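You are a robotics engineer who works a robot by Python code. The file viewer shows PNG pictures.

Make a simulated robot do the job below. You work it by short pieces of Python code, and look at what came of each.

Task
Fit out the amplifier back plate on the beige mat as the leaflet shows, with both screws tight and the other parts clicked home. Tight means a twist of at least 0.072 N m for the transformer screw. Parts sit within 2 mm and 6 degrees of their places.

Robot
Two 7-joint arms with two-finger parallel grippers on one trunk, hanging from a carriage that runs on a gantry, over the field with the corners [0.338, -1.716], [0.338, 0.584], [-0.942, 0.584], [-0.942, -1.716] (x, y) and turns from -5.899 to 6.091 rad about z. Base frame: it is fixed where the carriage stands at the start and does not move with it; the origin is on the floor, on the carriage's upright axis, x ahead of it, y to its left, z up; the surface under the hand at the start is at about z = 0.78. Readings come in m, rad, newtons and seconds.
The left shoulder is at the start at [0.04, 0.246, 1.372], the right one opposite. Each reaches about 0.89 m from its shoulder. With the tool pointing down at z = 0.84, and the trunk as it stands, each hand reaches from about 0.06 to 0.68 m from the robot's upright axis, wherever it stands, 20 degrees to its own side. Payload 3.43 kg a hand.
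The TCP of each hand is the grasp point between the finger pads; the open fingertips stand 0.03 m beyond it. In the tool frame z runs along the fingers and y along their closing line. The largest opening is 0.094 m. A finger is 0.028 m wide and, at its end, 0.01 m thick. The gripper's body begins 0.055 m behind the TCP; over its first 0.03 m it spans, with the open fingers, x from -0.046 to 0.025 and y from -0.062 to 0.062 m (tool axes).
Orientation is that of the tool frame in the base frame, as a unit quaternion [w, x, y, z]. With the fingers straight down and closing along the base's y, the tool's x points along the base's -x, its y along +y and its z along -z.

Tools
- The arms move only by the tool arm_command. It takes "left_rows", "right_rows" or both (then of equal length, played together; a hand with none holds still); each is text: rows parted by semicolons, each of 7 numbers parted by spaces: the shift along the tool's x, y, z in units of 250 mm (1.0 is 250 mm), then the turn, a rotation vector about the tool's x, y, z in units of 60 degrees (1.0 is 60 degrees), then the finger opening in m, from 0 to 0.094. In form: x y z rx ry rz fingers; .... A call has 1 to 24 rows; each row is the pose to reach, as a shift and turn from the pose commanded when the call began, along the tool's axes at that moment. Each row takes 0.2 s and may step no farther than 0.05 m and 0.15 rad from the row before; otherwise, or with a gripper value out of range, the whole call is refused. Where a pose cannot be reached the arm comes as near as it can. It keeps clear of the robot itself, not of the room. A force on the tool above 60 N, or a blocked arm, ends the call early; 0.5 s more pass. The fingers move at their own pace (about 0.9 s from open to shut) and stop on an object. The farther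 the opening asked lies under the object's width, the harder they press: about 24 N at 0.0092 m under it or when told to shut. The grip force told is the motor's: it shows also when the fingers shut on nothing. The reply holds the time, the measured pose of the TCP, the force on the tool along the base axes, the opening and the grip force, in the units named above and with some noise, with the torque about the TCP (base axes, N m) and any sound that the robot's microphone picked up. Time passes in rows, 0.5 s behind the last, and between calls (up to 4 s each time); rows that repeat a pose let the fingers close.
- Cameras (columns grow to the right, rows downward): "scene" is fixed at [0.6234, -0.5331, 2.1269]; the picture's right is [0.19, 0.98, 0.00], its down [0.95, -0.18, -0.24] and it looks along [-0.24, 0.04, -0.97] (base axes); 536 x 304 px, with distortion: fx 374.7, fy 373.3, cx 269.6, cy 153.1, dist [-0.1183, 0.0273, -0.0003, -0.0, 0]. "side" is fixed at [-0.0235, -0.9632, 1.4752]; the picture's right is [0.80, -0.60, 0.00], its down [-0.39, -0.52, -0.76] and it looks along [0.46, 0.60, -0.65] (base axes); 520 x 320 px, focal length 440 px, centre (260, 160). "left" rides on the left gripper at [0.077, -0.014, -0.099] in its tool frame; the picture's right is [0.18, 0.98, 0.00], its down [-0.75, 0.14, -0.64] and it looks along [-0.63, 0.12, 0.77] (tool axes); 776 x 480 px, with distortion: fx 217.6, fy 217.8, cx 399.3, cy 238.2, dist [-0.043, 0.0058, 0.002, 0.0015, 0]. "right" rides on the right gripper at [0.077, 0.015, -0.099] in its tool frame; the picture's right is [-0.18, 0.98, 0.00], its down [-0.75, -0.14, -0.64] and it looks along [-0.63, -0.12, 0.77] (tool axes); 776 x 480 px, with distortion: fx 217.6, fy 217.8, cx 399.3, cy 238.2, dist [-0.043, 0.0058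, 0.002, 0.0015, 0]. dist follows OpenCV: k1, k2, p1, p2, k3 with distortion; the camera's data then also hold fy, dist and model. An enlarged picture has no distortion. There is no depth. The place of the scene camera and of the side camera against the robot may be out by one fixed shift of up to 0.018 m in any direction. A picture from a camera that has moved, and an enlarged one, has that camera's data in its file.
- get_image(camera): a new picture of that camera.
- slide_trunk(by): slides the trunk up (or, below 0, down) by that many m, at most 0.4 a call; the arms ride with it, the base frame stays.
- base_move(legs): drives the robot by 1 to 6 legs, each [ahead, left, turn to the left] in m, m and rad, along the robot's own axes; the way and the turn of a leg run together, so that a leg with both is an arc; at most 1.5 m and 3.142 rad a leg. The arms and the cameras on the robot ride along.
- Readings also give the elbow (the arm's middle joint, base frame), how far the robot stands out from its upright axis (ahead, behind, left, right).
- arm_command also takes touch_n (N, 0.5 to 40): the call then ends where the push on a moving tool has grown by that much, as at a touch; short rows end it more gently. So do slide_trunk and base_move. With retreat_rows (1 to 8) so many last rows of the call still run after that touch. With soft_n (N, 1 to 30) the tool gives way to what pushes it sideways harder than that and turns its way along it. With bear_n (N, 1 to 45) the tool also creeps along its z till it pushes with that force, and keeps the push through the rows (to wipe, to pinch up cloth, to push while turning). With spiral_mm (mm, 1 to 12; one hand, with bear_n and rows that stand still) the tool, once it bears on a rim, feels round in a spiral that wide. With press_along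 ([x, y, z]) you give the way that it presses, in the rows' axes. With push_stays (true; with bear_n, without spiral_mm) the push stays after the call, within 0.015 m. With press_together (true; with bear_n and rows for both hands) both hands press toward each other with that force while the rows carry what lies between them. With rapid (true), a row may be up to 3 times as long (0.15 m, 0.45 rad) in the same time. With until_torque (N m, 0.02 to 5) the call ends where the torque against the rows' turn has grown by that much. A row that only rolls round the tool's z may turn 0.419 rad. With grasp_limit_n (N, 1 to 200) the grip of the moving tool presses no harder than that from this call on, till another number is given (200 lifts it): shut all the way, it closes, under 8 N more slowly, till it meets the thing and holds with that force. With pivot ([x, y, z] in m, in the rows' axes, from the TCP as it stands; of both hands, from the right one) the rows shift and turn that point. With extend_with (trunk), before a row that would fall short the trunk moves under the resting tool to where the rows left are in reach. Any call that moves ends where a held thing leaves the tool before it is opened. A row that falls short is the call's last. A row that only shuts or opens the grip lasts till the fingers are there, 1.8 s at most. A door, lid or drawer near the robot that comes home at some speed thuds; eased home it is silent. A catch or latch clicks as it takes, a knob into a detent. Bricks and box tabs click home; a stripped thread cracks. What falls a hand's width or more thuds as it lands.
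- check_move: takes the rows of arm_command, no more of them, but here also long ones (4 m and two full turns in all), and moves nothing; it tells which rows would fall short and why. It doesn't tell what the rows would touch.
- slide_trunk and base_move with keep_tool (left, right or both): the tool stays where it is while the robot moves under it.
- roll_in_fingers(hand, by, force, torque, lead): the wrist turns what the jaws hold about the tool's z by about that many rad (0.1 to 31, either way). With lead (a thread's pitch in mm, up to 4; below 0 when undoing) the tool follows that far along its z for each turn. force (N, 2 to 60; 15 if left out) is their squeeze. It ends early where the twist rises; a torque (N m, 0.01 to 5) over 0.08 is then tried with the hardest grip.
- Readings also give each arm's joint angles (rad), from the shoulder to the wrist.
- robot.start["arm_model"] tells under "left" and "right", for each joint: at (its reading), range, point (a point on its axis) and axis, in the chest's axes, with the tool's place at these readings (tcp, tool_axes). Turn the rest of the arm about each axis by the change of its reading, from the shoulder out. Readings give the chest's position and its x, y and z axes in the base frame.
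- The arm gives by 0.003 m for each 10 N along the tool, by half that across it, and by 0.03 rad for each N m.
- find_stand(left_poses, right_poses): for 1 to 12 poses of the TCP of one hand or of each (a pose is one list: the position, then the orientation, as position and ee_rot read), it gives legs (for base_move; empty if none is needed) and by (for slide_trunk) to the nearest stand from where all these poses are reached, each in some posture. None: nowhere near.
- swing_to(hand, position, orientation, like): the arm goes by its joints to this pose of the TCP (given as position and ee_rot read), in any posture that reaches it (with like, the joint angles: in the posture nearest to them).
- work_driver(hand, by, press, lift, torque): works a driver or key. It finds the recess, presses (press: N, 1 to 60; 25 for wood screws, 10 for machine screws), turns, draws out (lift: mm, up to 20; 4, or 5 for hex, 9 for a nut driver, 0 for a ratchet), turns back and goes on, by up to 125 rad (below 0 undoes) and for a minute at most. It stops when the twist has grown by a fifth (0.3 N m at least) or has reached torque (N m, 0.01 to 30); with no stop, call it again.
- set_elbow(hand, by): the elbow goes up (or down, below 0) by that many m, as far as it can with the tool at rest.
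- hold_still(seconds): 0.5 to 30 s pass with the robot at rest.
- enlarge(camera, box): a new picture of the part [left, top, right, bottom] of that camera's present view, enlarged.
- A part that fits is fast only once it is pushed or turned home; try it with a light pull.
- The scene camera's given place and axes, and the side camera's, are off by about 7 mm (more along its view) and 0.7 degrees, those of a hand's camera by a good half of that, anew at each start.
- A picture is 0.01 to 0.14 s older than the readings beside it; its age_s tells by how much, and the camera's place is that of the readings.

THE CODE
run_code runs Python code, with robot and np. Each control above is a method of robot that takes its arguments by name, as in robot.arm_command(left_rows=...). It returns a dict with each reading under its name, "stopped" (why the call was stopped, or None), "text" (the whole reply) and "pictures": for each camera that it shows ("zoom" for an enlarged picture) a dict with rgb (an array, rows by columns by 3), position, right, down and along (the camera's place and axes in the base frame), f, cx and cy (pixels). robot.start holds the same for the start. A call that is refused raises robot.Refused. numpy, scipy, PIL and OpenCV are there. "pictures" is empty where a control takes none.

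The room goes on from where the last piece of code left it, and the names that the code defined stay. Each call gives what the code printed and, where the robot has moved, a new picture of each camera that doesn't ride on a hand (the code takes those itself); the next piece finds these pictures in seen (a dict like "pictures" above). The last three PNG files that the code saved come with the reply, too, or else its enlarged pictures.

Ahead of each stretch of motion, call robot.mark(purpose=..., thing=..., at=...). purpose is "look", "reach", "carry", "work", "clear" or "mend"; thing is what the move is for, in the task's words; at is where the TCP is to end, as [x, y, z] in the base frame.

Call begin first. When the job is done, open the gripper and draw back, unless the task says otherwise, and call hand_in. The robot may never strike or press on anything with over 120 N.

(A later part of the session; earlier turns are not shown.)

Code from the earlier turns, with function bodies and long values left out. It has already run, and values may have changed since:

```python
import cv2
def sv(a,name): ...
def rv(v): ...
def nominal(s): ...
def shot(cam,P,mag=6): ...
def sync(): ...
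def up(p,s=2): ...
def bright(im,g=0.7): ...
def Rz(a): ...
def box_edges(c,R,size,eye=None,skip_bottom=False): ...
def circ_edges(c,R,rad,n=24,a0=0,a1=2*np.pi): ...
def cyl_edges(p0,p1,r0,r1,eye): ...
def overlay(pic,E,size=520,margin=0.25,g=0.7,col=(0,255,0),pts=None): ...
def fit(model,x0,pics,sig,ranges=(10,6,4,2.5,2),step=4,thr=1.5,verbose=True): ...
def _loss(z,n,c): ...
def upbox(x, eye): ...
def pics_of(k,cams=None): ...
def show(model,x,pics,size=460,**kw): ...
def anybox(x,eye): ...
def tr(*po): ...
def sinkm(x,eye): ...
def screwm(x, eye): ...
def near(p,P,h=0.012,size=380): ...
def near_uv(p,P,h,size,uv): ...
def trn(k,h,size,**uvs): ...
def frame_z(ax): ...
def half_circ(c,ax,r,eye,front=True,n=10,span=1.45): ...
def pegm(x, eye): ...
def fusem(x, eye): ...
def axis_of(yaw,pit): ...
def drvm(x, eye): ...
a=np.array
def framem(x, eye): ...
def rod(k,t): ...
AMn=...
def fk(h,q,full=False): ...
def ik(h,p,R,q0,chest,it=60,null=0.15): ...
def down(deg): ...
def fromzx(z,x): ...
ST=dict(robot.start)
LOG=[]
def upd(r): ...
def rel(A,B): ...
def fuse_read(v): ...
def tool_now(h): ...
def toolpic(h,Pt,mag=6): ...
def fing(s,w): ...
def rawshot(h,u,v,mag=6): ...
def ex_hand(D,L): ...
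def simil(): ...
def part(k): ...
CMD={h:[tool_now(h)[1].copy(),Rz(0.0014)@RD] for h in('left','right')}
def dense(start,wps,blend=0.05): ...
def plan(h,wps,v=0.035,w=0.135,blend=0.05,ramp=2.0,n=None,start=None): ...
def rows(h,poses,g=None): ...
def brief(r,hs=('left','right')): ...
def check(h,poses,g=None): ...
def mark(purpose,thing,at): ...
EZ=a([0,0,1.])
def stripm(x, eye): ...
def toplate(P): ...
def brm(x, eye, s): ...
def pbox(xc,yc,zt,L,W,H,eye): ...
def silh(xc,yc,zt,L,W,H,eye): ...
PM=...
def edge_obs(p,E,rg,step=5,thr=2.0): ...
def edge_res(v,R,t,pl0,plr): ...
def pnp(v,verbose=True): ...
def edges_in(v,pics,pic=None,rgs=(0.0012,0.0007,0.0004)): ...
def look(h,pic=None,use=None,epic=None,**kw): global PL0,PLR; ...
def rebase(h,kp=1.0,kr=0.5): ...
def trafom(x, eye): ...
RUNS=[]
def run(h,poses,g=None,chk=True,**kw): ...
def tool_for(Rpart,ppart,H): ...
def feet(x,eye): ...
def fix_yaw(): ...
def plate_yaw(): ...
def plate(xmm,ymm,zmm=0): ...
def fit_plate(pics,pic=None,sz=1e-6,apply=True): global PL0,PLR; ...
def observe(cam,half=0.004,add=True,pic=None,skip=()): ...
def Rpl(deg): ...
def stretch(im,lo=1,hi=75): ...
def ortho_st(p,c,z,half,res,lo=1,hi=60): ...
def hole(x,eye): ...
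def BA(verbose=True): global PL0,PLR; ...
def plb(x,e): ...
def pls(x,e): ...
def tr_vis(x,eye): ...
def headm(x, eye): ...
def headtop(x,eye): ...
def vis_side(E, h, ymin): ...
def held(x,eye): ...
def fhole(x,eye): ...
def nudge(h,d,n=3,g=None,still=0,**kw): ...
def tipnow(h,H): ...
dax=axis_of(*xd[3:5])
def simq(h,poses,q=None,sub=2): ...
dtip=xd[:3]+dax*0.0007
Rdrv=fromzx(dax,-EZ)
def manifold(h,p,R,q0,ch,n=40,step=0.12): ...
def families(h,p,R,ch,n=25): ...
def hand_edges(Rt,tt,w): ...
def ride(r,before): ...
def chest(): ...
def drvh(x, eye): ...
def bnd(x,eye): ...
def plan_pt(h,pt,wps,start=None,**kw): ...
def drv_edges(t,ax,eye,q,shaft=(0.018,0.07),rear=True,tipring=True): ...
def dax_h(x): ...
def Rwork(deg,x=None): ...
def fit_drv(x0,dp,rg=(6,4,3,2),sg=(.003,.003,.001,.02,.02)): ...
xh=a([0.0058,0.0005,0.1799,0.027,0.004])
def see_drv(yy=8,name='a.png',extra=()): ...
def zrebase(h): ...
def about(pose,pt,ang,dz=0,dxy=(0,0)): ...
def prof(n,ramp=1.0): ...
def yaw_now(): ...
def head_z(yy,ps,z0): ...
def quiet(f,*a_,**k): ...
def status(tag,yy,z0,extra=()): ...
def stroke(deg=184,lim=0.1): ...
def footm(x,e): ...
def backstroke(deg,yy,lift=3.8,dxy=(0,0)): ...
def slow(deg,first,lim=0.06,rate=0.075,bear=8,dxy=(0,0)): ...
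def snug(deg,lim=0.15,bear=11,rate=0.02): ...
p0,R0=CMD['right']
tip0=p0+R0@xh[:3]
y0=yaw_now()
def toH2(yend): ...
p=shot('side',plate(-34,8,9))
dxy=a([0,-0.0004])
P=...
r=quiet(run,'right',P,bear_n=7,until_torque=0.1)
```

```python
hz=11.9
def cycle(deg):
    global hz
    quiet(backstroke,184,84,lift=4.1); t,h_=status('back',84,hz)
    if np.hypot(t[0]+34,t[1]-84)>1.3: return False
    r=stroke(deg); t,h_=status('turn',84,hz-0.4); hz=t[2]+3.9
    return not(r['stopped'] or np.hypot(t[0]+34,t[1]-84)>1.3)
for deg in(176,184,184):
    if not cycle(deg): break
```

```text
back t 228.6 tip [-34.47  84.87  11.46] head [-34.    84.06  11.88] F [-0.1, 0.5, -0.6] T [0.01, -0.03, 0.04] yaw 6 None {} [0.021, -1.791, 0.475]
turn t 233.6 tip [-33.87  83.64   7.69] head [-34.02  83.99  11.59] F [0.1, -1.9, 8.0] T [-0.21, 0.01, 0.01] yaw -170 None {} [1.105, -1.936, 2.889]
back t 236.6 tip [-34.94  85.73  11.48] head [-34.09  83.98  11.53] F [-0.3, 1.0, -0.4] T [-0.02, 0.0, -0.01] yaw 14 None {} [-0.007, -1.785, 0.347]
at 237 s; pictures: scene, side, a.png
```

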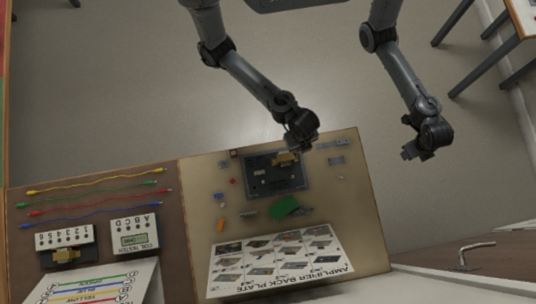

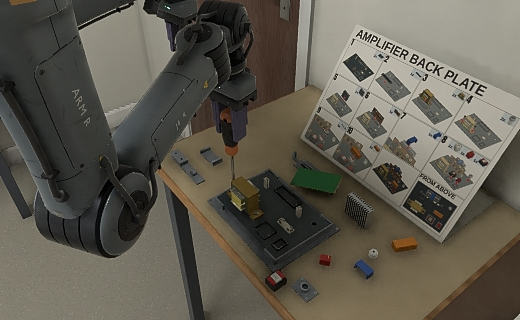

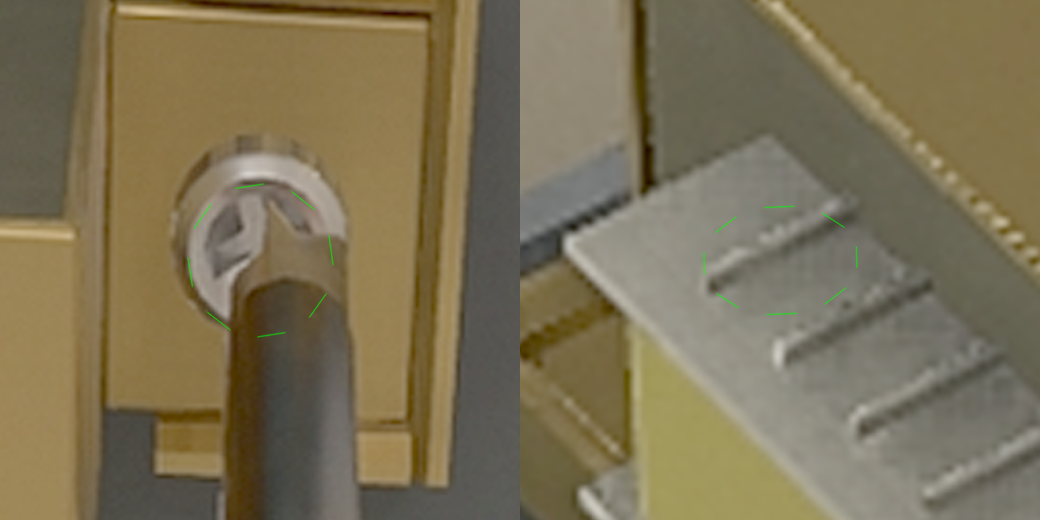

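```python
def stroke(deg=184,lim=0.1,dxy=(0,0)):
    dxy=a(dxy)/1000
    P=[about(CMD['right'],xh[:3],0,-0.001,dxy)]+[about(CMD['right'],xh[:3],-np.radians(deg)*s,-0.002,dxy) for s in prof(int(np.ceil(np.radians(deg)/0.147))+1)]
    return quiet(run,'right',P,bear_n=7,until_torque=lim)
def cycle(deg):
    global hz
    quiet(backstroke,184,84,lift=3.9); t,h_=status('back',84,hz)
    e=a([t[0]+34.2,t[1]-83.9])
    if np.linalg.norm(e)>1.7: return False
    r=stroke(deg,dxy=-0.5*e); t,h_=status('turn',84,hz-0.4); hz=t[2]+3.9
    return not(r['stopped'] or np.hypot(t[0]+34,t[1]-84)>1.3)
r=stroke(184,dxy=(0.4,-1.3)); t,h_=status('turn',84,hz-0.4); hz=t[2]+3.9
if not r['stopped'] and np.hypot(t[0]+34,t[1]-84)<1.3 and t[2]<7.6:
    for deg in(184,184,184):
        if not cycle(deg): break
```

```text
turn t 241.9 tip [-33.93  83.6    7.27] head [-34.    84.01  11.23] F [-0.6, -0.3, 7.4] T [0.0, 0.16, -0.04] yaw -170 None {} [1.124, -1.937, 2.882]
back t 245.0 tip [-34.56  83.19  11.01] head [-34.13  83.91  11.11] F [-0.5, 0.5, -0.1] T [-0.02, -0.04, -0.03] yaw 14 None {} [0.014, -1.784, 0.335]
turn t 250.1 tip [-34.31  83.63   6.84] head [-34.1   83.91  10.85] F [-0.6, -1.0, 9.1] T [-0.09, 0.16, -0.03] yaw -169 None {} [1.141, -1.934, 2.864]
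back t 253.2 tip [-33.94  82.81  11.1 ] head [-34.07  84.    10.73] F [-0.1, 0.3, -1.0] T [-0.02, -0.04, -0.02] yaw 14 None {} [0.026, -1.784, 0.318]
turn t 258.6 tip [-34.35  83.84   6.15] head [-34.    84.14  10.36] F [-0.5, -0.4, 4.8] T [-0.05, 0.19, -0.01] yaw -170 None {} [1.15, -1.941, 2.859]
back t 261.5 tip [-34.3   82.91  10.12] head [-34.05  83.88  10.05] F [0.2, 0.0, -1.3] T [0.01, 0.01, 0.0] yaw 14 None {} [0.035, -1.785, 0.319]
turn t 266.7 tip [-34.25  83.66   6.03] head [-34.15  83.98   9.78] F [-0.8, -0.1, 5.1] T [0.03, 0.18, 0.01] yaw -170 None {} [1.159, -1.939, 2.859]
at 267 s; pictures: scene, side, a.png
```

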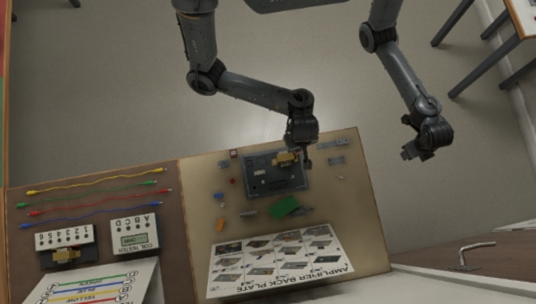

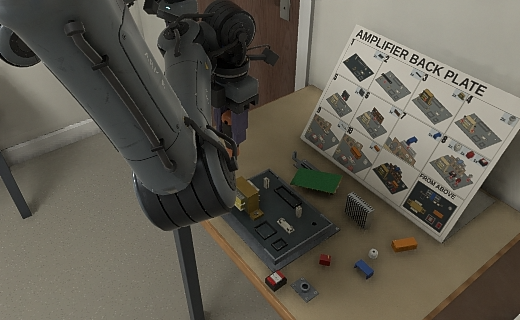

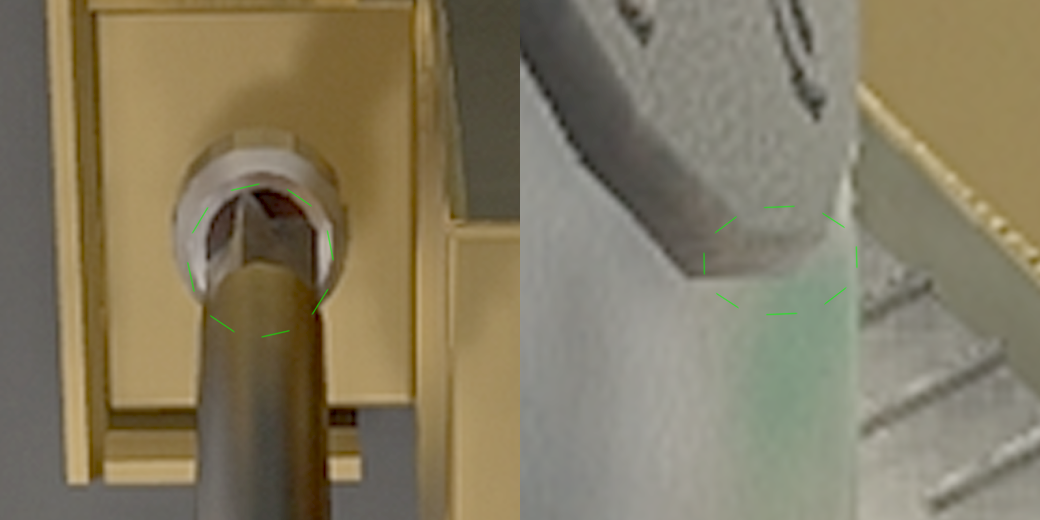

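```python
if cycle(184):
    quiet(backstroke,184,84,lift=3.9); t,h_=status('back',84,hz); e=a([t[0]+34.2,t[1]-83.9])
    assert np.linalg.norm(e)<1.7
    r=slow(92,True,dxy=-0.5*e); t,h_=status('slow',84,hz-0.2)
    if not r['stopped']:
        r=slow(92,False); t,h_=status('slow',84,hz-0.4)
```

```text
back t 269.7 tip [-33.49  83.83   7.55] head [-34.1   83.93   9.85] F [-0.8, -0.8, 0.5] T [0.06, 0.04, 0.0] yaw 14 None {} [0.038, -1.777, 0.314]
turn t 275.1 tip [-34.29  83.74   5.67] head [-34.12  84.04   9.65] F [0.1, 0.0, 4.6] T [0.08, 0.09, 0.01] yaw -170 None {} [1.164, -1.936, 2.852]
back t 278.0 tip [-33.76  83.11   8.03] head [-34.12  83.9    9.48] F [0.3, -1.4, -0.8] T [-0.01, -0.02, -0.01] yaw 14 None {} [0.042, -1.775, 0.307]
slow t 283.3 tip [-33.86  83.61   5.22] head [-34.19  84.05   9.34] F [-0.2, -0.8, 7.5] T [-0.06, 0.12, 0.0] yaw -78 None {} [0.649, -1.833, 1.578]
slow t 288.3 tip [-34.35  83.82   5.17] head [-34.1   84.04   9.29] F [0.0, 0.7, 4.4] T [0.07, 0.19, -0.05] yaw -170 None {} [1.168, -1.934, 2.848]
at 288 s; pictures: scene, side, a.png
```

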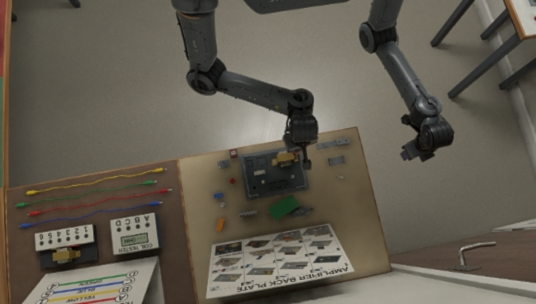

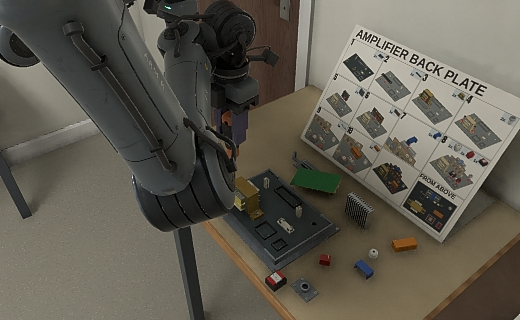

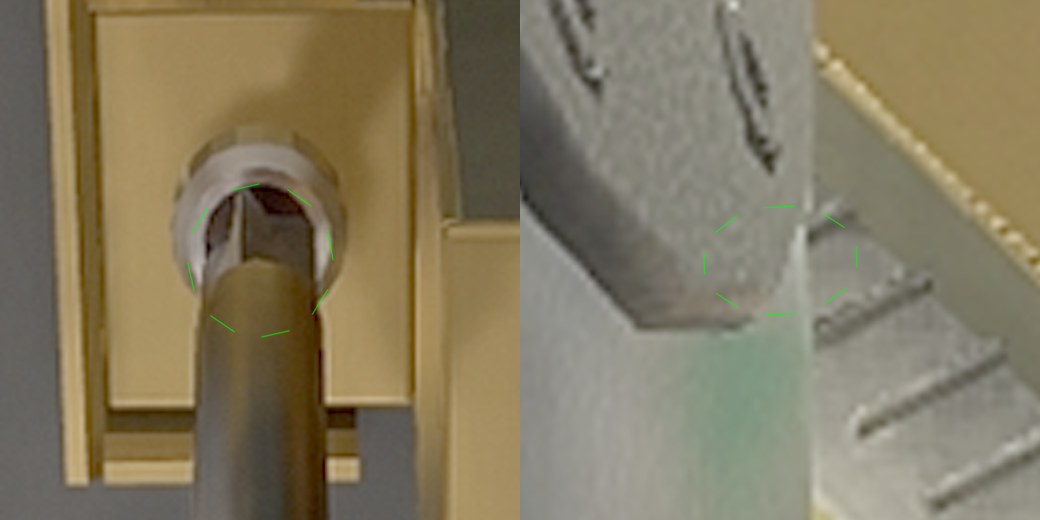

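```python
hz=9.2
quiet(backstroke,184,84,lift=4.8); t,h_=status('back',84,hz); e=a([t[0]+34.2,t[1]-83.9])
assert np.linalg.norm(e)<1.7
r=slow(80,True,dxy=-0.5*e,rate=0.065); t,h_=status('slow',84,hz)
```

```text
back t 291.4 tip [-34.71  82.97   8.99] head [-34.1   83.91   9.11] F [0.6, 0.7, -0.5] T [-0.02, 0.01, -0.02] yaw 14 None {} [0.051, -1.778, 0.305]
slow t 294.9 tip [-33.5   83.79   5.13] head [-34.12  83.93   9.14] F [1.4, -0.3, -0.1] T [-0.04, -0.01, 0.04] yaw -19 stopped in row 12 (right hand): the torque grew by the amount asked; the commanded pose is now the measured one {} [0.276, -1.777, 0.768]
at 295 s; pictures: scene, side, a.png
```

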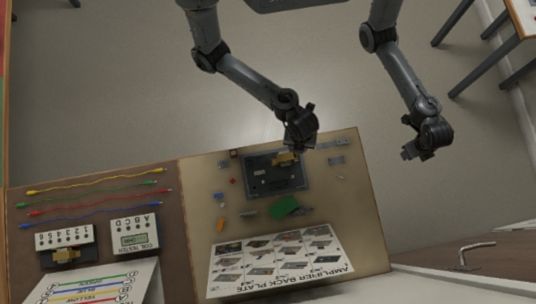

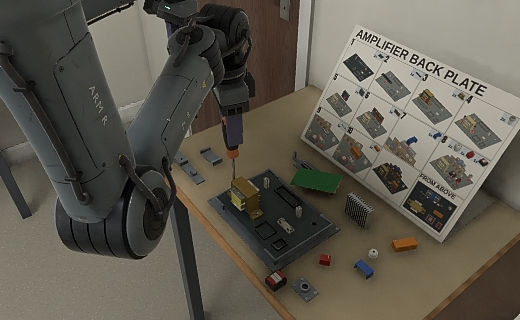

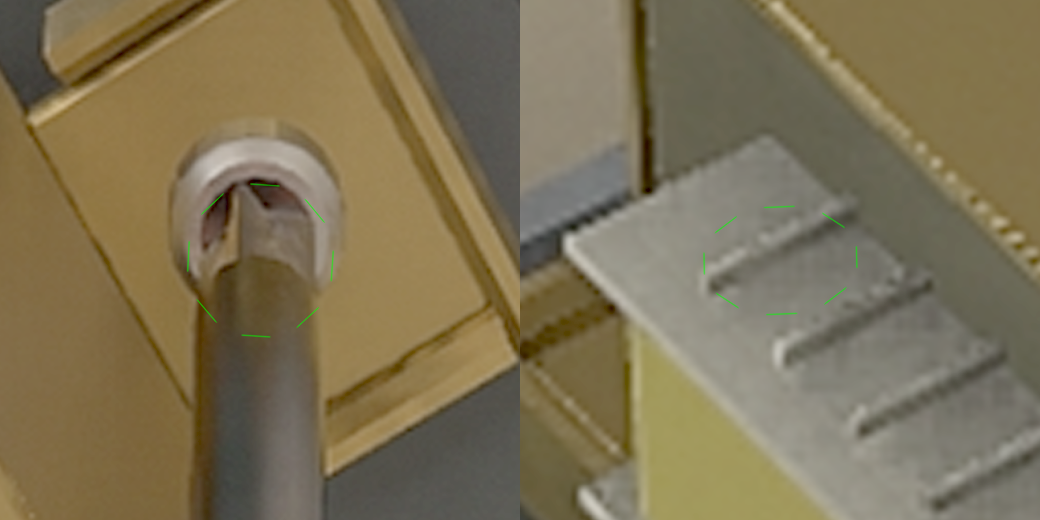

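```python
quiet(rebase,'right',1,1)
r=snug(10); t,h_=status('snug',84,9.2)
r=upd(robot.hold_still(seconds=0.5)); brief(r,('right',))
```

```text
snug t 299.0 tip [-33.43  83.75   4.96] head [-34.12  84.     9.14] F [0.2, -1.3, 9.4] T [-0.07, 0.13, 0.12] yaw -28 None {} [0.339, -1.791, 0.897]
stopped: None | time: 299.5 | right_position: [0.3329, -0.3968, 0.9807] | right_ee_rot: [0.013, 0.246, 0.969, -0.005] | right_wrist_force: [-1.8, -0.2, 9.7] | right_mean force: [-0.76, -0.53, 9.29] | right_wrist_torque: [-0.08, 0.17, 0.08] | right_grip_width: 0.0329 | right_grip_force: 24.2 | right_joint angles: [0.017, 0.117, -0.728, 1.85, 0.339, -1.791, 0.897] | right_elbow: [0.0498, -0.6153, 1.1237] | chest position: [-0.0196, -0.3502, 1.4621]
at 300 s; pictures: scene, side, a.png
```

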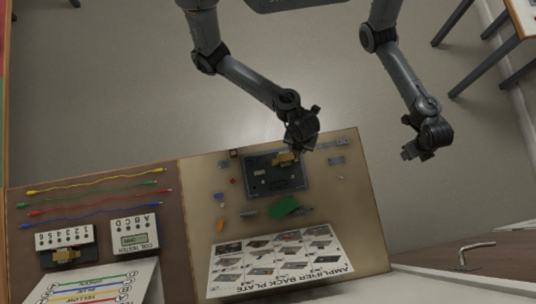

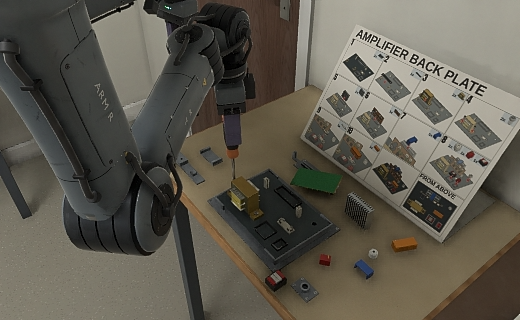

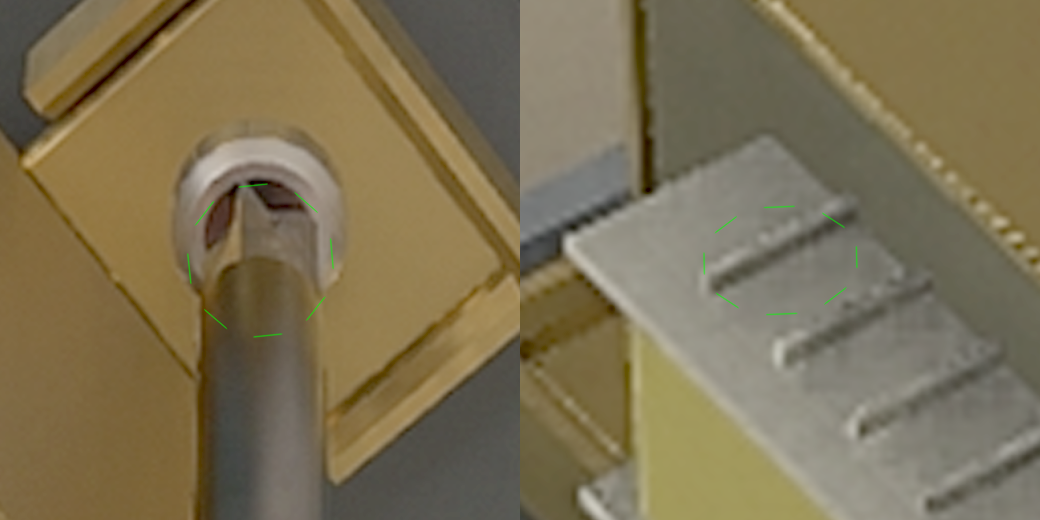

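```python
import inspect
r=robot.get_image(camera='side'); print([k for k in r.keys()])
T=[]
for i in range(3):
    r=upd(robot.hold_still(seconds=0.5)); T.append(r['right_wrist_torque']); print(r['right_wrist_torque'],r['right_mean force'])
```

```text
['stopped', 'text', 'taken', 'pictures']
[-0.03, 0.18, 0.04] [-0.39, -0.46, 9.59]
[-0.11, 0.15, 0.05] [-0.89, -0.55, 9.67]
[-0.07, 0.13, 0.03] [-0.65, -0.28, 9.85]
at 301 s; pictures: scene, side
```

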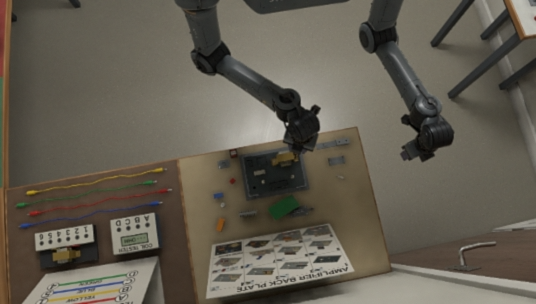

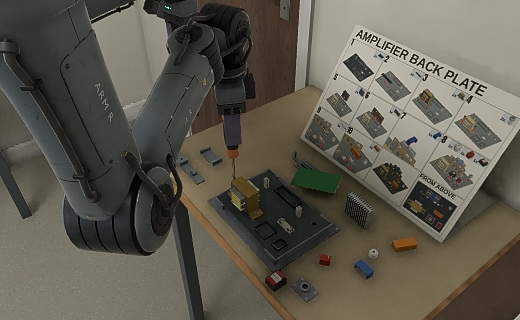

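```python
mark('work','second transformer screw',CMD['right'][0])
t,hz=status('pre',84,9.2)
zrebase('right')
r=snug(9,lim=0.13)
status('snug',84,9.2)
for i in range(2):
    r=upd(robot.hold_still(seconds=0.5)); print(r['right_wrist_torque'],r['right_mean force'])
print(LOG[-3]['text'])
```

```text
pre t 301.1 tip [-33.43  83.74   5.05] head [-34.09  83.97   9.15] F [-0.7, -0.4, 9.8] T [-0.07, 0.13, 0.03] yaw -29 None {} [0.339, -1.791, 0.899]
snug t 304.7 tip [-33.49  83.65   5.08] head [-34.11  84.01   9.14] F [0.7, 0.4, -0.6] T [0.0, -0.06, 0.06] yaw -36 stopped in row 10 (right hand): the torque grew by the amount asked; the commanded pose is now the measured one {} [0.384, -1.798, 1.002]
[0.01, -0.07, 0.07] [0.08, -0.22, -0.67]
[-0.14, -0.1, 0.04] [-0.26, 0.02, -0.43]
time: 304.7
left_position: [0.4211, -0.048, 0.9912]
left_ee_rot: [-0.003, -0.129, 0.992, 0.0]
left_wrist_force: [-0.5, -0.9, 0.5]
left_wrist_torque: [0.03, 0.02, 0.02]
left_grip_width: 0.03
left_grip_force: 0.1
left_joint angles: [0.052, -0.028, 0.194, 1.765, -0.148, -1.819, 0.213]
left_elbow: [0.0674, -0.107, 1.1251]
right_position: [0.3327, -0.3974, 0.981]
right_ee_rot: [0.013, 0.306, 0.952, -0.008]
right_wrist_force: [0.7, 0.4, -0.6]
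right_wrist_torque: [0.0, -0.06, 0.06]
right_grip_width: 0.0329
right_grip_force: 23.8
right_joint angles: [0.035, 0.127, -0.756, 1.843, 0.384, -1.798, 1.002]
right_elbow: [0.0556, -0.6208, 1.1257]
right joints allow a turn about the tool's z of: [2.443, -1.047]
trunk travel left (down, up): [-0.695, 0.086]
robot x, y, heading: [-0.0212, -0.3504, -0.003]
stands out: [0.489, 0.094, 0.354, 0.339]
chest position: [-0.0197, -0.3501, 1.4619]
chest axes: [[1.0, -0.0018, 0.0001], [0.0018, 1.0, 0.0], [-0.0001, 0.0, 1.0]]
stopped in row 10 (right hand): the torque grew by the amount asked; the commanded pose is now the measured one
at 306 s; pictures: scene, side, a.png
```

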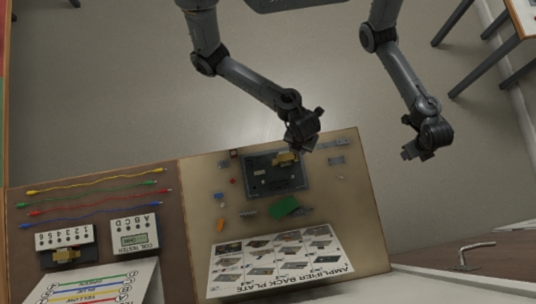

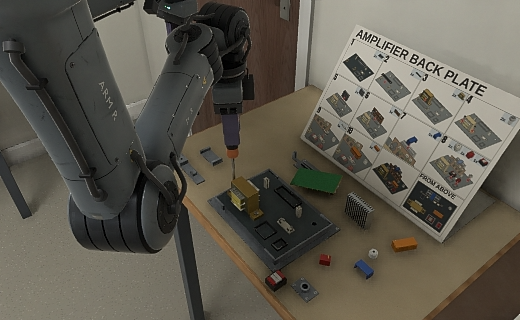

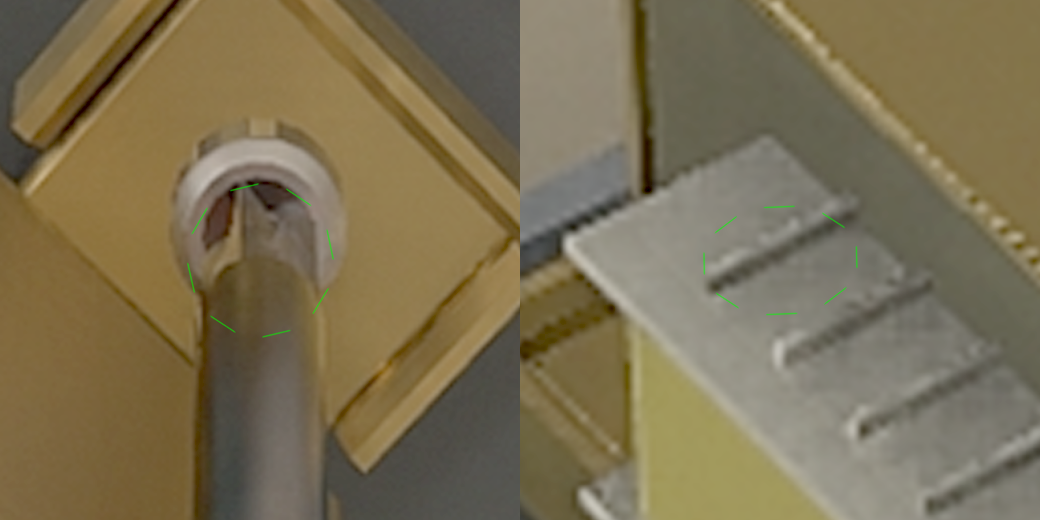

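```python
from PIL import Image
def en(cam,box,name,g=0.7):
    r=robot.enlarge(camera=cam,box=box); im=r['pictures']['zoom']['rgb']; im=(255*(im/255.)**g).astype(np.uint8); s=1100/max(im.shape[:2]); Image.fromarray(cv2.resize(im,None,fx=s,fy=s,interpolation=cv2.INTER_CUBIC)).save(name); return r
en('side',[300,80,400,160],'a.png',1.0); en('side',[380,120,490,230],'b.png',1.0); en('side',[270,140,400,240],'c.png')
```

```text
at 306 s; pictures: a.png, b.png, c.png
```

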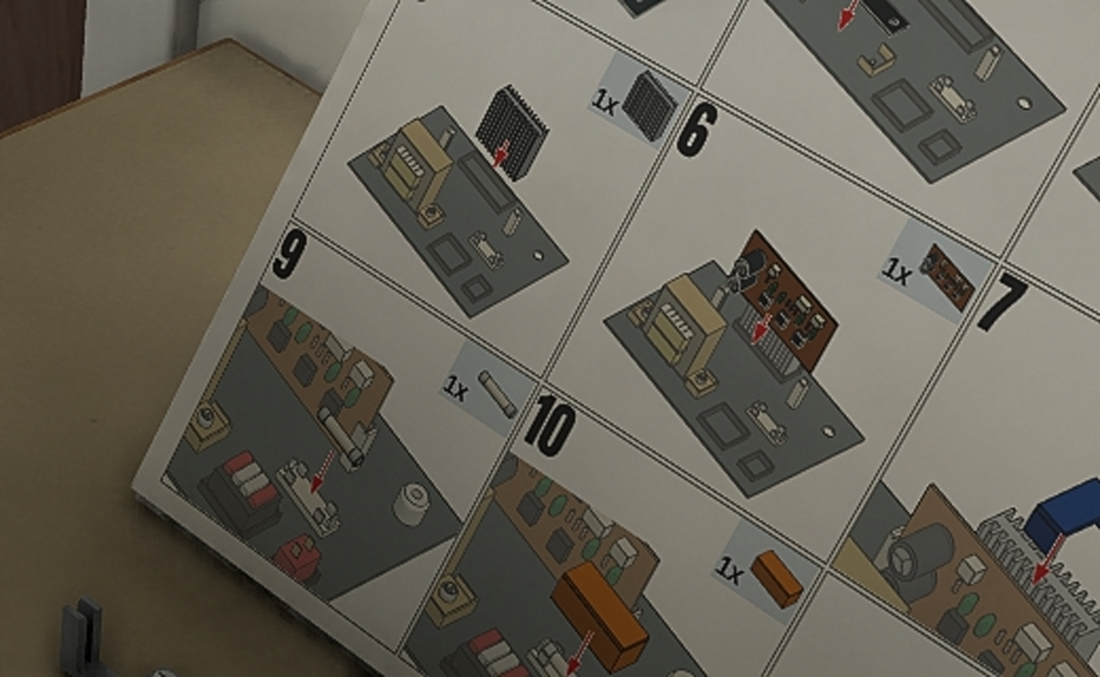

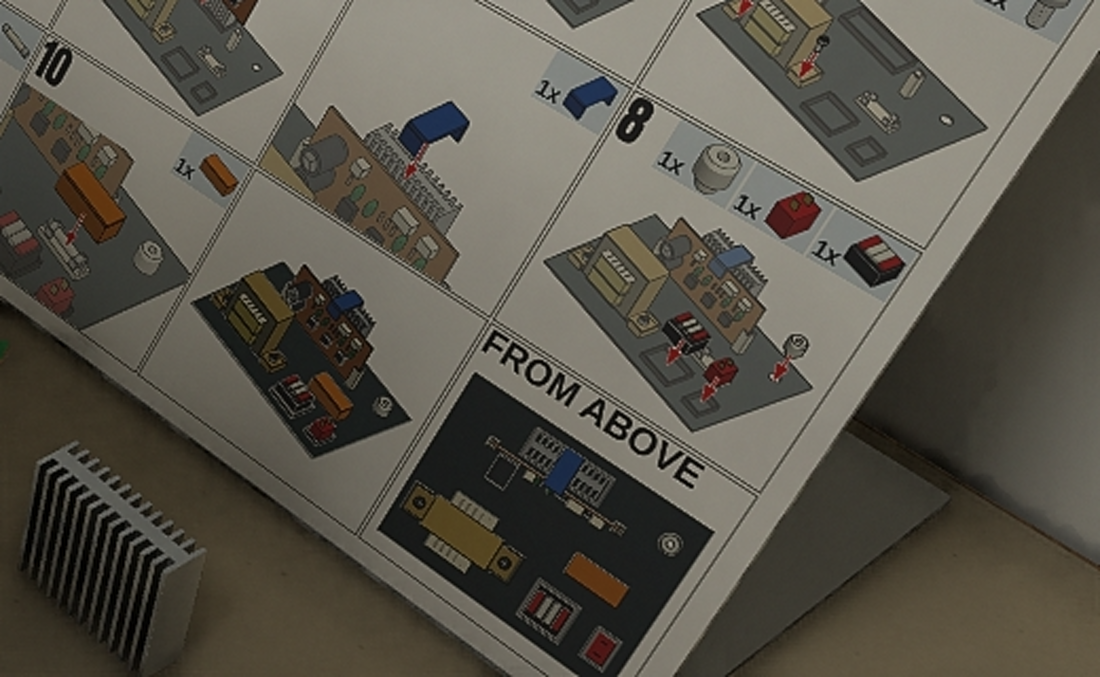

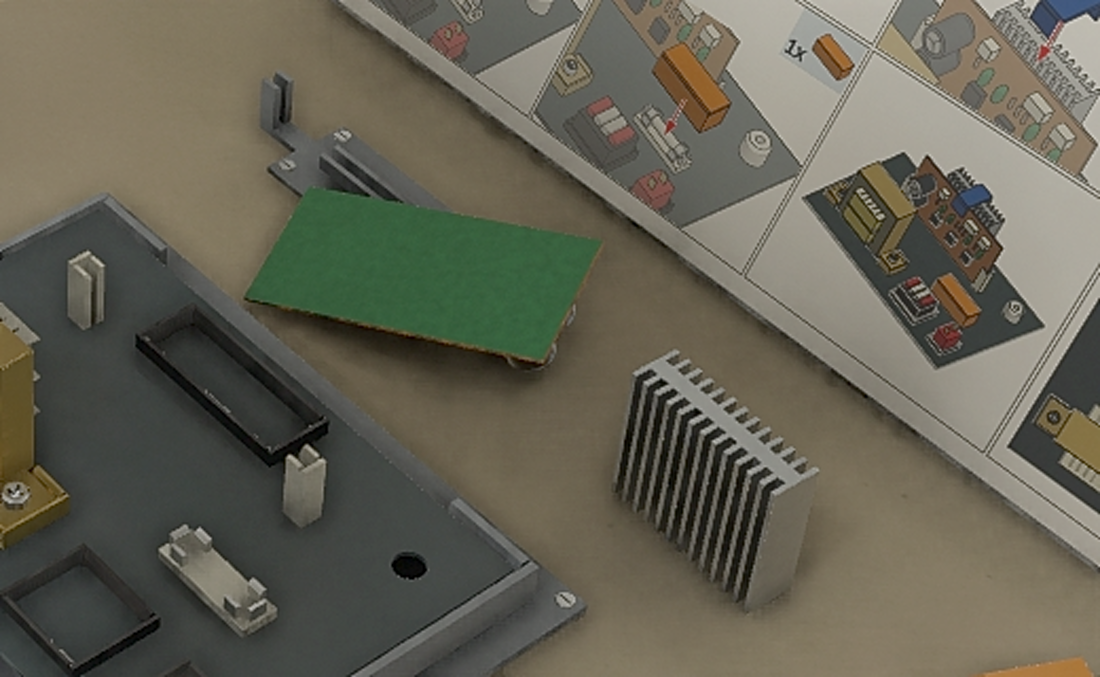

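```python
h='right'; quiet(look,h); rebase(h,1.0,1.0)
k=np.cross(dax_h(xh),EZ); Rlay=Rdrv@rv(k/np.linalg.norm(k)*np.arcsin(np.linalg.norm(k))); print(Rlay@dax_h(xh),dax)
play=dtip-dax*0.004-Rlay@xh[:3]; print(play)
p0,R0=CMD[h]
W=[(p0+[0,0,0.022],R0,0.0),(p0+[0,0,0.075],R0,0.025),(play+[-0.0,0,0.085],Rlay,0.05),(play+[0,0,0.014],Rlay)]
P=plan(h,W,v=0.04,w=0.135,ramp=2.5); print(len(P))
for (p,R),(q,e,el) in zip(P,simq(h,P)): print(np.round(p,3),'tip',np.round(p+R@xh[:3],3),np.round(toplate(p+R@xh[:3])),'cam',np.round(p+R@[0.077,0.015,-0.099],3),np.round(q,2),round(e,4))
print(check(h,P[:24]))
```

```text
rebase [1.56 0.77 3.48] [-5.2  8.4 43.6]
[ 0.9981  0.0036 -0.0622] [ 0.9981  0.0036 -0.0622]
[ 0.2925 -0.7699  0.7967]
18
[ 0.333 -0.397  0.989] tip [ 0.332 -0.397  0.809] [-33.  84.  13.] cam [ 0.277 -0.338  1.085] [ 0.04  0.13 -0.76  1.86  0.38 -1.82  1.01] 0.0
[ 0.333 -0.397  1.012] tip [ 0.332 -0.397  0.832] [-33.  84.  37.] cam [ 0.277 -0.338  1.109] [ 0.07  0.14 -0.77  1.91  0.38 -1.89  1.02] 0.0
[ 0.332 -0.403  1.047] tip [ 0.332 -0.404  0.867] [-33.  77.  72.] cam [ 0.276 -0.344  1.143] [ 0.1   0.16 -0.77  2.    0.37 -1.98  1.04] 0.0
[ 0.329 -0.429  1.041] tip [ 0.351 -0.436  0.862] [-14.  45.  67.] cam [ 0.259 -0.369  1.127] [ 0.08  0.29 -0.82  2.08  0.35 -1.88  1.08] 0.0
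[ 0.326 -0.46   1.026] tip [ 0.37  -0.473  0.852] [ 4.  8. 57.] cam [ 0.244 -0.4    1.101] [ 0.05  0.45 -0.88  2.14  0.33 -1.73  1.15] 0.0
[ 0.323 -0.491  1.012] tip [ 0.388 -0.508  0.845] [ 22. -27.  49.] cam [ 0.23  -0.432  1.073] [ 0.09  0.64 -1.01  2.17  0.3  -1.57  1.29] 0.0
[ 0.319 -0.522  0.997] tip [ 0.405 -0.542  0.84 ] [ 39. -61.  45.] cam [ 0.217 -0.465  1.045] [ 0.37  0.86 -1.39  2.18  0.3  -1.44  1.58] 0.0
[ 0.316 -0.553  0.983] tip [ 0.421 -0.575  0.838] [ 55. -94.  43.] cam [ 0.207 -0.499  1.015] [ 1.04  0.82 -2.28  2.16  0.54 -1.38  1.88] 0.0
[ 0.313 -0.584  0.968] tip [ 0.435 -0.606  0.838] [  69. -126.   43.] cam [ 0.198 -0.534  0.985] [ 1.55  0.37 -2.57  2.24  0.94 -1.46  2.26] 0.4148
[ 0.309 -0.615  0.954] tip [ 0.447 -0.637  0.84 ] [  81. -156.   45.] cam [ 0.192 -0.569  0.955] [ 2.04 -0.28 -2.57  2.51  0.62 -1.6   3.  ] 0.6646
[ 0.306 -0.646  0.939] tip [ 0.457 -0.666  0.844] [  91. -185.   49.] cam [ 0.187 -0.606  0.925] [ 1.59 -0.37 -2.57  2.5   0.26 -2.01  3.  ] 0.6045
[ 0.302 -0.677  0.925] tip [ 0.465 -0.693  0.849] [  99. -213.   54.] cam [ 0.185 -0.643  0.894] [ 1.46 -0.27 -2.57  2.44  0.01 -2.01  3.  ] 0.6031
[ 0.299 -0.708  0.91 ] tip [ 0.47  -0.72   0.856] [ 104. -239.   60.] cam [ 0.185 -0.68   0.865] [ 1.36 -0.14 -2.57  2.3  -0.21 -2.01  3.  ] 0.5572
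[ 0.296 -0.738  0.896] tip [ 0.473 -0.744  0.862] [ 107. -263.   67.] cam [ 0.187 -0.716  0.835] [ 1.29 -0.   -2.57  2.11 -0.34 -2.01  3.  ] 0.4706
[ 0.294 -0.759  0.878] tip [ 0.473 -0.759  0.865] [ 107. -278.   70.] cam [ 0.192 -0.744  0.804] [ 1.22  0.09 -2.57  1.89 -0.36 -2.01  3.  ] 0.4098
[ 0.292 -0.77   0.842] tip [ 0.472 -0.77   0.83 ] [ 106. -289.   35.] cam [ 0.191 -0.755  0.769] [ 1.12  0.16 -2.57  1.66 -0.29 -2.01  3.  ] 0.3885
[ 0.292 -0.77   0.819] tip [ 0.472 -0.77   0.806] [ 106. -289.   11.] cam [ 0.191 -0.755  0.745] [ 1.03  0.18 -2.57  1.47 -0.19 -1.91  3.  ] 0.3906
[ 0.292 -0.77   0.811] tip [ 0.472 -0.77   0.799] [ 106. -289.    3.] cam [ 0.191 -0.755  0.737] [ 1.    0.17 -2.57  1.4  -0.07 -1.86  3.  ] 0.4116
every row is in reach
at 306 s; pictures: scene, side, 1482_zoom.png, 1483_zoom.png, 1484_zoom.png
```

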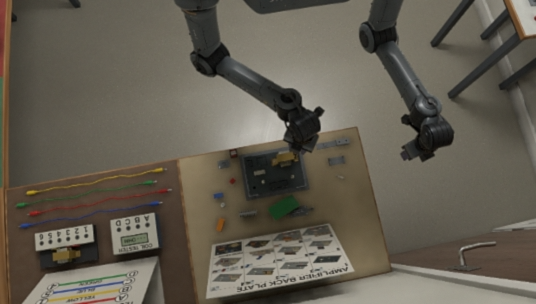

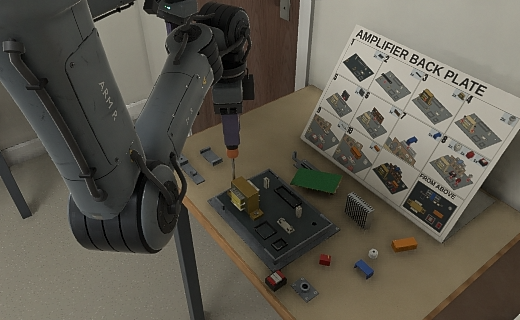

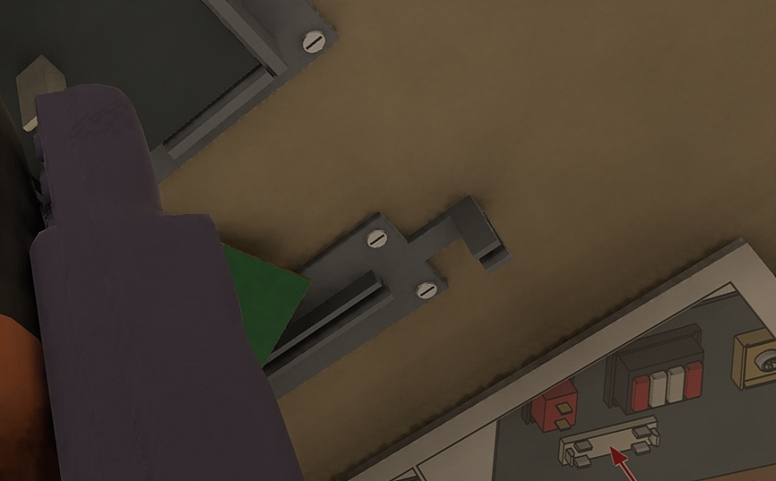

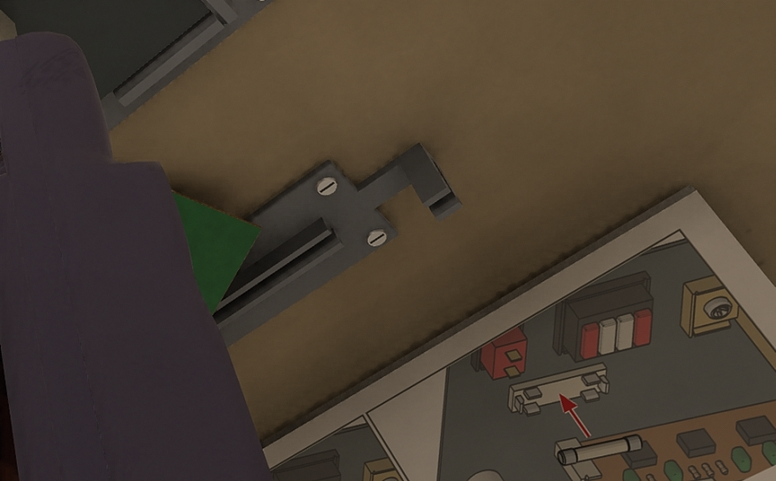

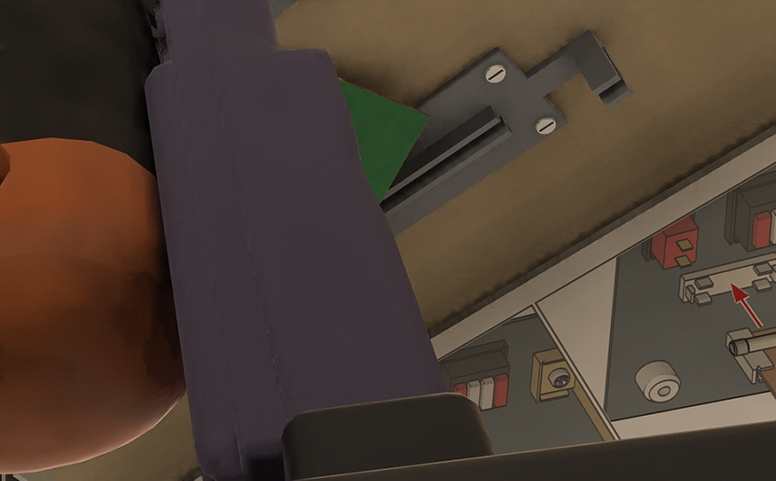

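```python
def fkw(h,q):
    ch,Rc=chest(); p,R=fk(h,q); return ch+Rc@p,Rc@R
def ikw(h,p,R,q0,null=0.0,it=60):
    ch,Rc=chest(); return ik(h,Rc.T@(p-ch),Rc.T@R,q0,np.zeros(3),it=it,null=null)
def elb(h,q): ch,Rc=chest(); return ch+Rc@fk(h,q,True)[2][3]
print(AMn['right']['ax'],AMn['right']['pt'],AMn['right']['at'],AMn['right']['tcp'])
qa=ikw(h,p0+[0,0,0.07],R0,ST['right_joint angles'])[0]
qb,e,_=ikw(h,play+[0,0,0.09],Rlay,[-0.6,0.25,0.07,1.3,0,0.5,0.0]); print(qa,qb,e,elb(h,qb))
qc,e,_=ikw(h,play,Rlay,qb); print(qc,e,elb(h,qc))
for s in np.linspace(0,1,11):
    q=qa+(qb-qa)*s; p,R=fkw(h,q); print(np.round(p,3),'tip',np.round(p+R@xh[:3],3),np.round(toplate(p+R@xh[:3])),np.round(elb(h,q),3))
for p,R in RUNS[25]['poses']: print(np.round(p,3),np.round(R[:,2],2))
```

```text
[[ 0.     -1.      0.    ]
 [-0.8847  0.      0.4661]
 [ 0.1226 -0.9648  0.2327]
 [ 0.242   0.2564  0.9358]
 [ 0.3734 -0.9148  0.1541]
 [ 0.9258  0.3779  0.    ]
 [ 0.0001 -0.0003 -1.    ]] [[ 0.04   -0.1732  0.    ]
 [ 0.04   -0.2462  0.    ]
 [ 0.0525 -0.3442  0.0237]
 [ 0.1116 -0.5712  0.0706]
 [ 0.3768 -0.5115 -0.0144]
 [ 0.3813 -0.5226 -0.0916]
 [ 0.3813 -0.5226 -0.1466]] [-0.4849  1.837   0.2239  1.8392 -1.2441  0.1543  1.959 ] [ 0.3813 -0.5227 -0.2816]
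[ 0.1141  0.1474 -0.7834  1.9902  0.3806 -1.996   1.046 ] [-0.5349  0.2374  0.1907  1.2715 -0.0807  0.7833  0.2411] 3.469057850602924e-16 [-0.1212 -0.6816  1.1644]
[-0.2003  0.2537  0.0758  0.6112 -0.08    1.1186  0.1902] 2.90199670862874e-16 [-0.0151 -0.6837  1.1351]
[ 0.333 -0.397  1.051] tip [ 0.332 -0.397  0.871] [-33.  84.  75.] [ 0.08  -0.624  1.128]
[ 0.375 -0.416  1.013] tip [ 0.403 -0.41   0.835] [37. 71. 40.] [ 0.06  -0.63   1.126]
[ 0.41  -0.444  0.978] tip [ 0.465 -0.434  0.807] [99. 46. 11.] [ 0.04  -0.635  1.125]
[ 0.435 -0.477  0.946] tip [ 0.515 -0.467  0.786] [150.  13. -10.] [ 0.02  -0.641  1.125]
[ 0.448 -0.516  0.919] tip [ 0.552 -0.507  0.772] [187. -26. -23.] [-0.    -0.646  1.126]
[ 0.451 -0.557  0.896] tip [ 0.575 -0.549  0.767] [210. -69. -29.] [-0.021 -0.652  1.129]
[ 0.441 -0.6    0.879] tip [ 0.583 -0.594  0.77 ] [ 218. -113.  -26.] [-0.041 -0.658  1.133]
[ 0.42  -0.644  0.869] tip [ 0.577 -0.64   0.781] [ 211. -159.  -14.] [-0.062 -0.664  1.139]
[ 0.387 -0.687  0.867] tip [ 0.556 -0.685  0.803] [ 190. -204.    7.] [-0.082 -0.67   1.146]
[ 0.345 -0.73   0.873] tip [ 0.521 -0.728  0.834] [ 155. -247.   38.] [-0.102 -0.676  1.154]
[ 0.292 -0.77   0.887] tip [ 0.472 -0.77   0.875] [ 106. -289.   79.] [-0.121 -0.682  1.164]
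[ 0.294 -0.627  0.891] [ 1.    0.   -0.09]
[ 0.289 -0.62   0.903] [ 0.99  0.   -0.16]
[ 0.282 -0.609  0.922] [ 0.96  0.   -0.28]
[ 0.278 -0.597  0.942] [ 0.92  0.   -0.39]
[ 0.276 -0.585  0.96 ] [ 0.86  0.   -0.5 ]
[ 0.277 -0.574  0.977] [ 0.79  0.   -0.61]
[ 0.28  -0.562  0.992] [ 0.71  0.   -0.7 ]
[ 0.284 -0.55   1.005] [ 0.62  0.   -0.78]
[ 0.291 -0.538  1.016] [ 0.52  0.   -0.85]
[ 0.299 -0.526  1.025] [ 0.41  0.   -0.91]
[ 0.308 -0.515  1.031] [ 0.29  0.   -0.96]
[ 0.318 -0.503  1.035] [ 0.17  0.   -0.98]
[ 0.33  -0.492  1.034] [ 0.05  0.   -1.  ]
[ 0.332 -0.481  1.023] [ 0.  0. -1.]
[ 0.332 -0.476  1.011] [ 0.  0. -1.]
[ 0.332 -0.474  1.007] [ 0.  0. -1.]
[ 0.332 -0.474  1.005] [ 0.  0. -1.]
[ 0.332 -0.474  1.001] [ 0.  0. -1.]
[ 0.332 -0.474  0.996] [ 0.  0. -1.]
[ 0.332 -0.474  0.995] [ 0.  0. -1.]
at 306 s; pictures: none, as the robot has not moved
```

```python
Ry=lambda d: rv(a([0,np.radians(d),0])); Rx=lambda d: rv(a([np.radians(d),0,0]))
W=[(p0+[0,0,0.022],R0,0.0),(p0+[0,0,0.068],R0,0.022),(a([0.325,-0.55,1.04]),Ry(-8)@down(0),0.04),(a([0.295,-0.68,0.985]),Ry(-48)@down(0),0.05),(play+[0,0,0.075],Rlay,0.045),(play+[0,0,0.014],Rlay)]
P=plan(h,W,v=0.04,w=0.135,ramp=2.0); print(len(P))
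for (p,R),(q,e,el) in zip(P,simq(h,P)): print(np.round(p,3),'tip',np.round(p+R@xh[:3],3),np.round(toplate(p+R@xh[:3])),'cam',np.round(p+R@[0.077,0.015,-0.099],3),np.round(q,2),round(e,4))
print(check(h,P[:24]))
```

```text
21
[ 0.333 -0.397  0.99 ] tip [ 0.332 -0.397  0.81 ] [-33.  84.  15.] cam [ 0.277 -0.338  1.087] [ 0.04  0.13 -0.76  1.86  0.38 -1.82  1.01] 0.0
[ 0.333 -0.397  1.019] tip [ 0.332 -0.397  0.839] [-33.  84.  44.] cam [ 0.277 -0.338  1.115] [ 0.07  0.14 -0.77  1.93  0.38 -1.91  1.03] 0.0
[ 0.332 -0.409  1.046] tip [ 0.333 -0.41   0.866] [-33.  71.  71.] cam [ 0.273 -0.352  1.142] [ 0.08  0.16 -0.75  2.01  0.36 -1.98  0.99] 0.0
[ 0.331 -0.439  1.046] tip [ 0.336 -0.44   0.866] [-30.  41.  71.] cam [ 0.263 -0.39   1.141] [ 0.02  0.21 -0.68  2.07  0.34 -1.95  0.83] 0.0
[ 0.329 -0.47   1.044] tip [ 0.338 -0.472  0.865] [-28.   9.  69.] cam [ 0.253 -0.43   1.137] [-0.05  0.24 -0.6   2.12  0.32 -1.91  0.65] 0.0
[ 0.328 -0.502  1.043] tip [ 0.341 -0.503  0.863] [-25. -22.  68.] cam [ 0.245 -0.47   1.133] [-0.13  0.25 -0.49  2.17  0.3  -1.87  0.44] 0.0
[ 0.325 -0.533  1.04 ] tip [ 0.343 -0.533  0.861] [-23. -52.  65.] cam [ 0.238 -0.512  1.128] [-0.21  0.23 -0.37  2.2   0.3  -1.82  0.21] 0.0
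[ 0.322 -0.561  1.034] tip [ 0.352 -0.56   0.856] [-14. -79.  61.] cam [ 0.227 -0.546  1.116] [-0.31  0.2  -0.27  2.24  0.31 -1.71  0.03] 0.0
[ 0.317 -0.585  1.025] tip [ 0.369 -0.585  0.853] [   4. -104.   58.] cam [ 0.212 -0.57   1.094] [-0.44  0.13 -0.17  2.28  0.32 -1.5  -0.12] 0.0
[ 0.311 -0.609  1.015] tip [ 0.386 -0.609  0.851] [  20. -128.   56.] cam [ 0.199 -0.594  1.07 ] [-0.54 -0.22  0.09  2.29  0.14 -1.28 -0.38] 0.0
[ 0.306 -0.633  1.005] tip [ 0.401 -0.633  0.852] [  35. -152.   56.] cam [ 0.187 -0.618  1.045] [-0.53 -0.4   0.43  2.27 -0.45 -1.08 -0.17] 0.0176
[ 0.301 -0.656  0.993] tip [ 0.414 -0.656  0.854] [  49. -175.   58.] cam [ 0.178 -0.641  1.018] [-0.54 -0.4   0.56  2.21 -0.65 -0.84 -0.04] 0.0048
[ 0.297 -0.678  0.979] tip [ 0.428 -0.677  0.855] [  62. -196.   60.] cam [ 0.172 -0.663  0.987] [-0.56 -0.37  0.63  2.12 -0.71 -0.61 -0.03] 0.0
[ 0.295 -0.697  0.962] tip [ 0.44  -0.696  0.856] [  75. -216.   61.] cam [ 0.17  -0.682  0.954] [-0.55 -0.33  0.69  2.   -0.73 -0.37 -0.05] 0.0
[ 0.294 -0.714  0.942] tip [ 0.452 -0.714  0.856] [  86. -233.   60.] cam [ 0.171 -0.699  0.918] [-0.53 -0.29  0.72  1.85 -0.75 -0.14 -0.1 ] 0.0
[ 0.294 -0.731  0.921] tip [ 0.461 -0.73   0.856] [  95. -250.   60.] cam [ 0.175 -0.716  0.881] [-0.49 -0.22  0.75  1.66 -0.78  0.08 -0.16] 0.0
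[ 0.293 -0.747  0.9  ] tip [ 0.468 -0.747  0.857] [ 102. -266.   62.] cam [ 0.18  -0.732  0.845] [-0.44 -0.13  0.76  1.45 -0.81  0.31 -0.23] 0.0
[ 0.293 -0.76   0.88 ] tip [ 0.472 -0.759  0.86 ] [ 106. -278.   64.] cam [ 0.188 -0.745  0.811] [-0.37 -0.02  0.72  1.18 -0.86  0.57 -0.33] 0.0
[ 0.292 -0.769  0.849] tip [ 0.472 -0.769  0.837] [ 106. -288.   41.] cam [ 0.191 -0.754  0.775] [-0.29  0.11  0.63  0.89 -0.88  0.77 -0.41] 0.0
[ 0.292 -0.77   0.82 ] tip [ 0.472 -0.77   0.808] [ 106. -289.   13.] cam [ 0.191 -0.755  0.747] [-0.19  0.21  0.49  0.62 -0.84  0.95 -0.45] 0.0
[ 0.292 -0.77   0.811] tip [ 0.472 -0.77   0.799] [ 106. -289.    3.] cam [ 0.191 -0.755  0.737] [-0.15  0.25  0.4   0.51 -0.8   1.04 -0.43] 0.0
every row is in reach
at 306 s; pictures: scene, side
```

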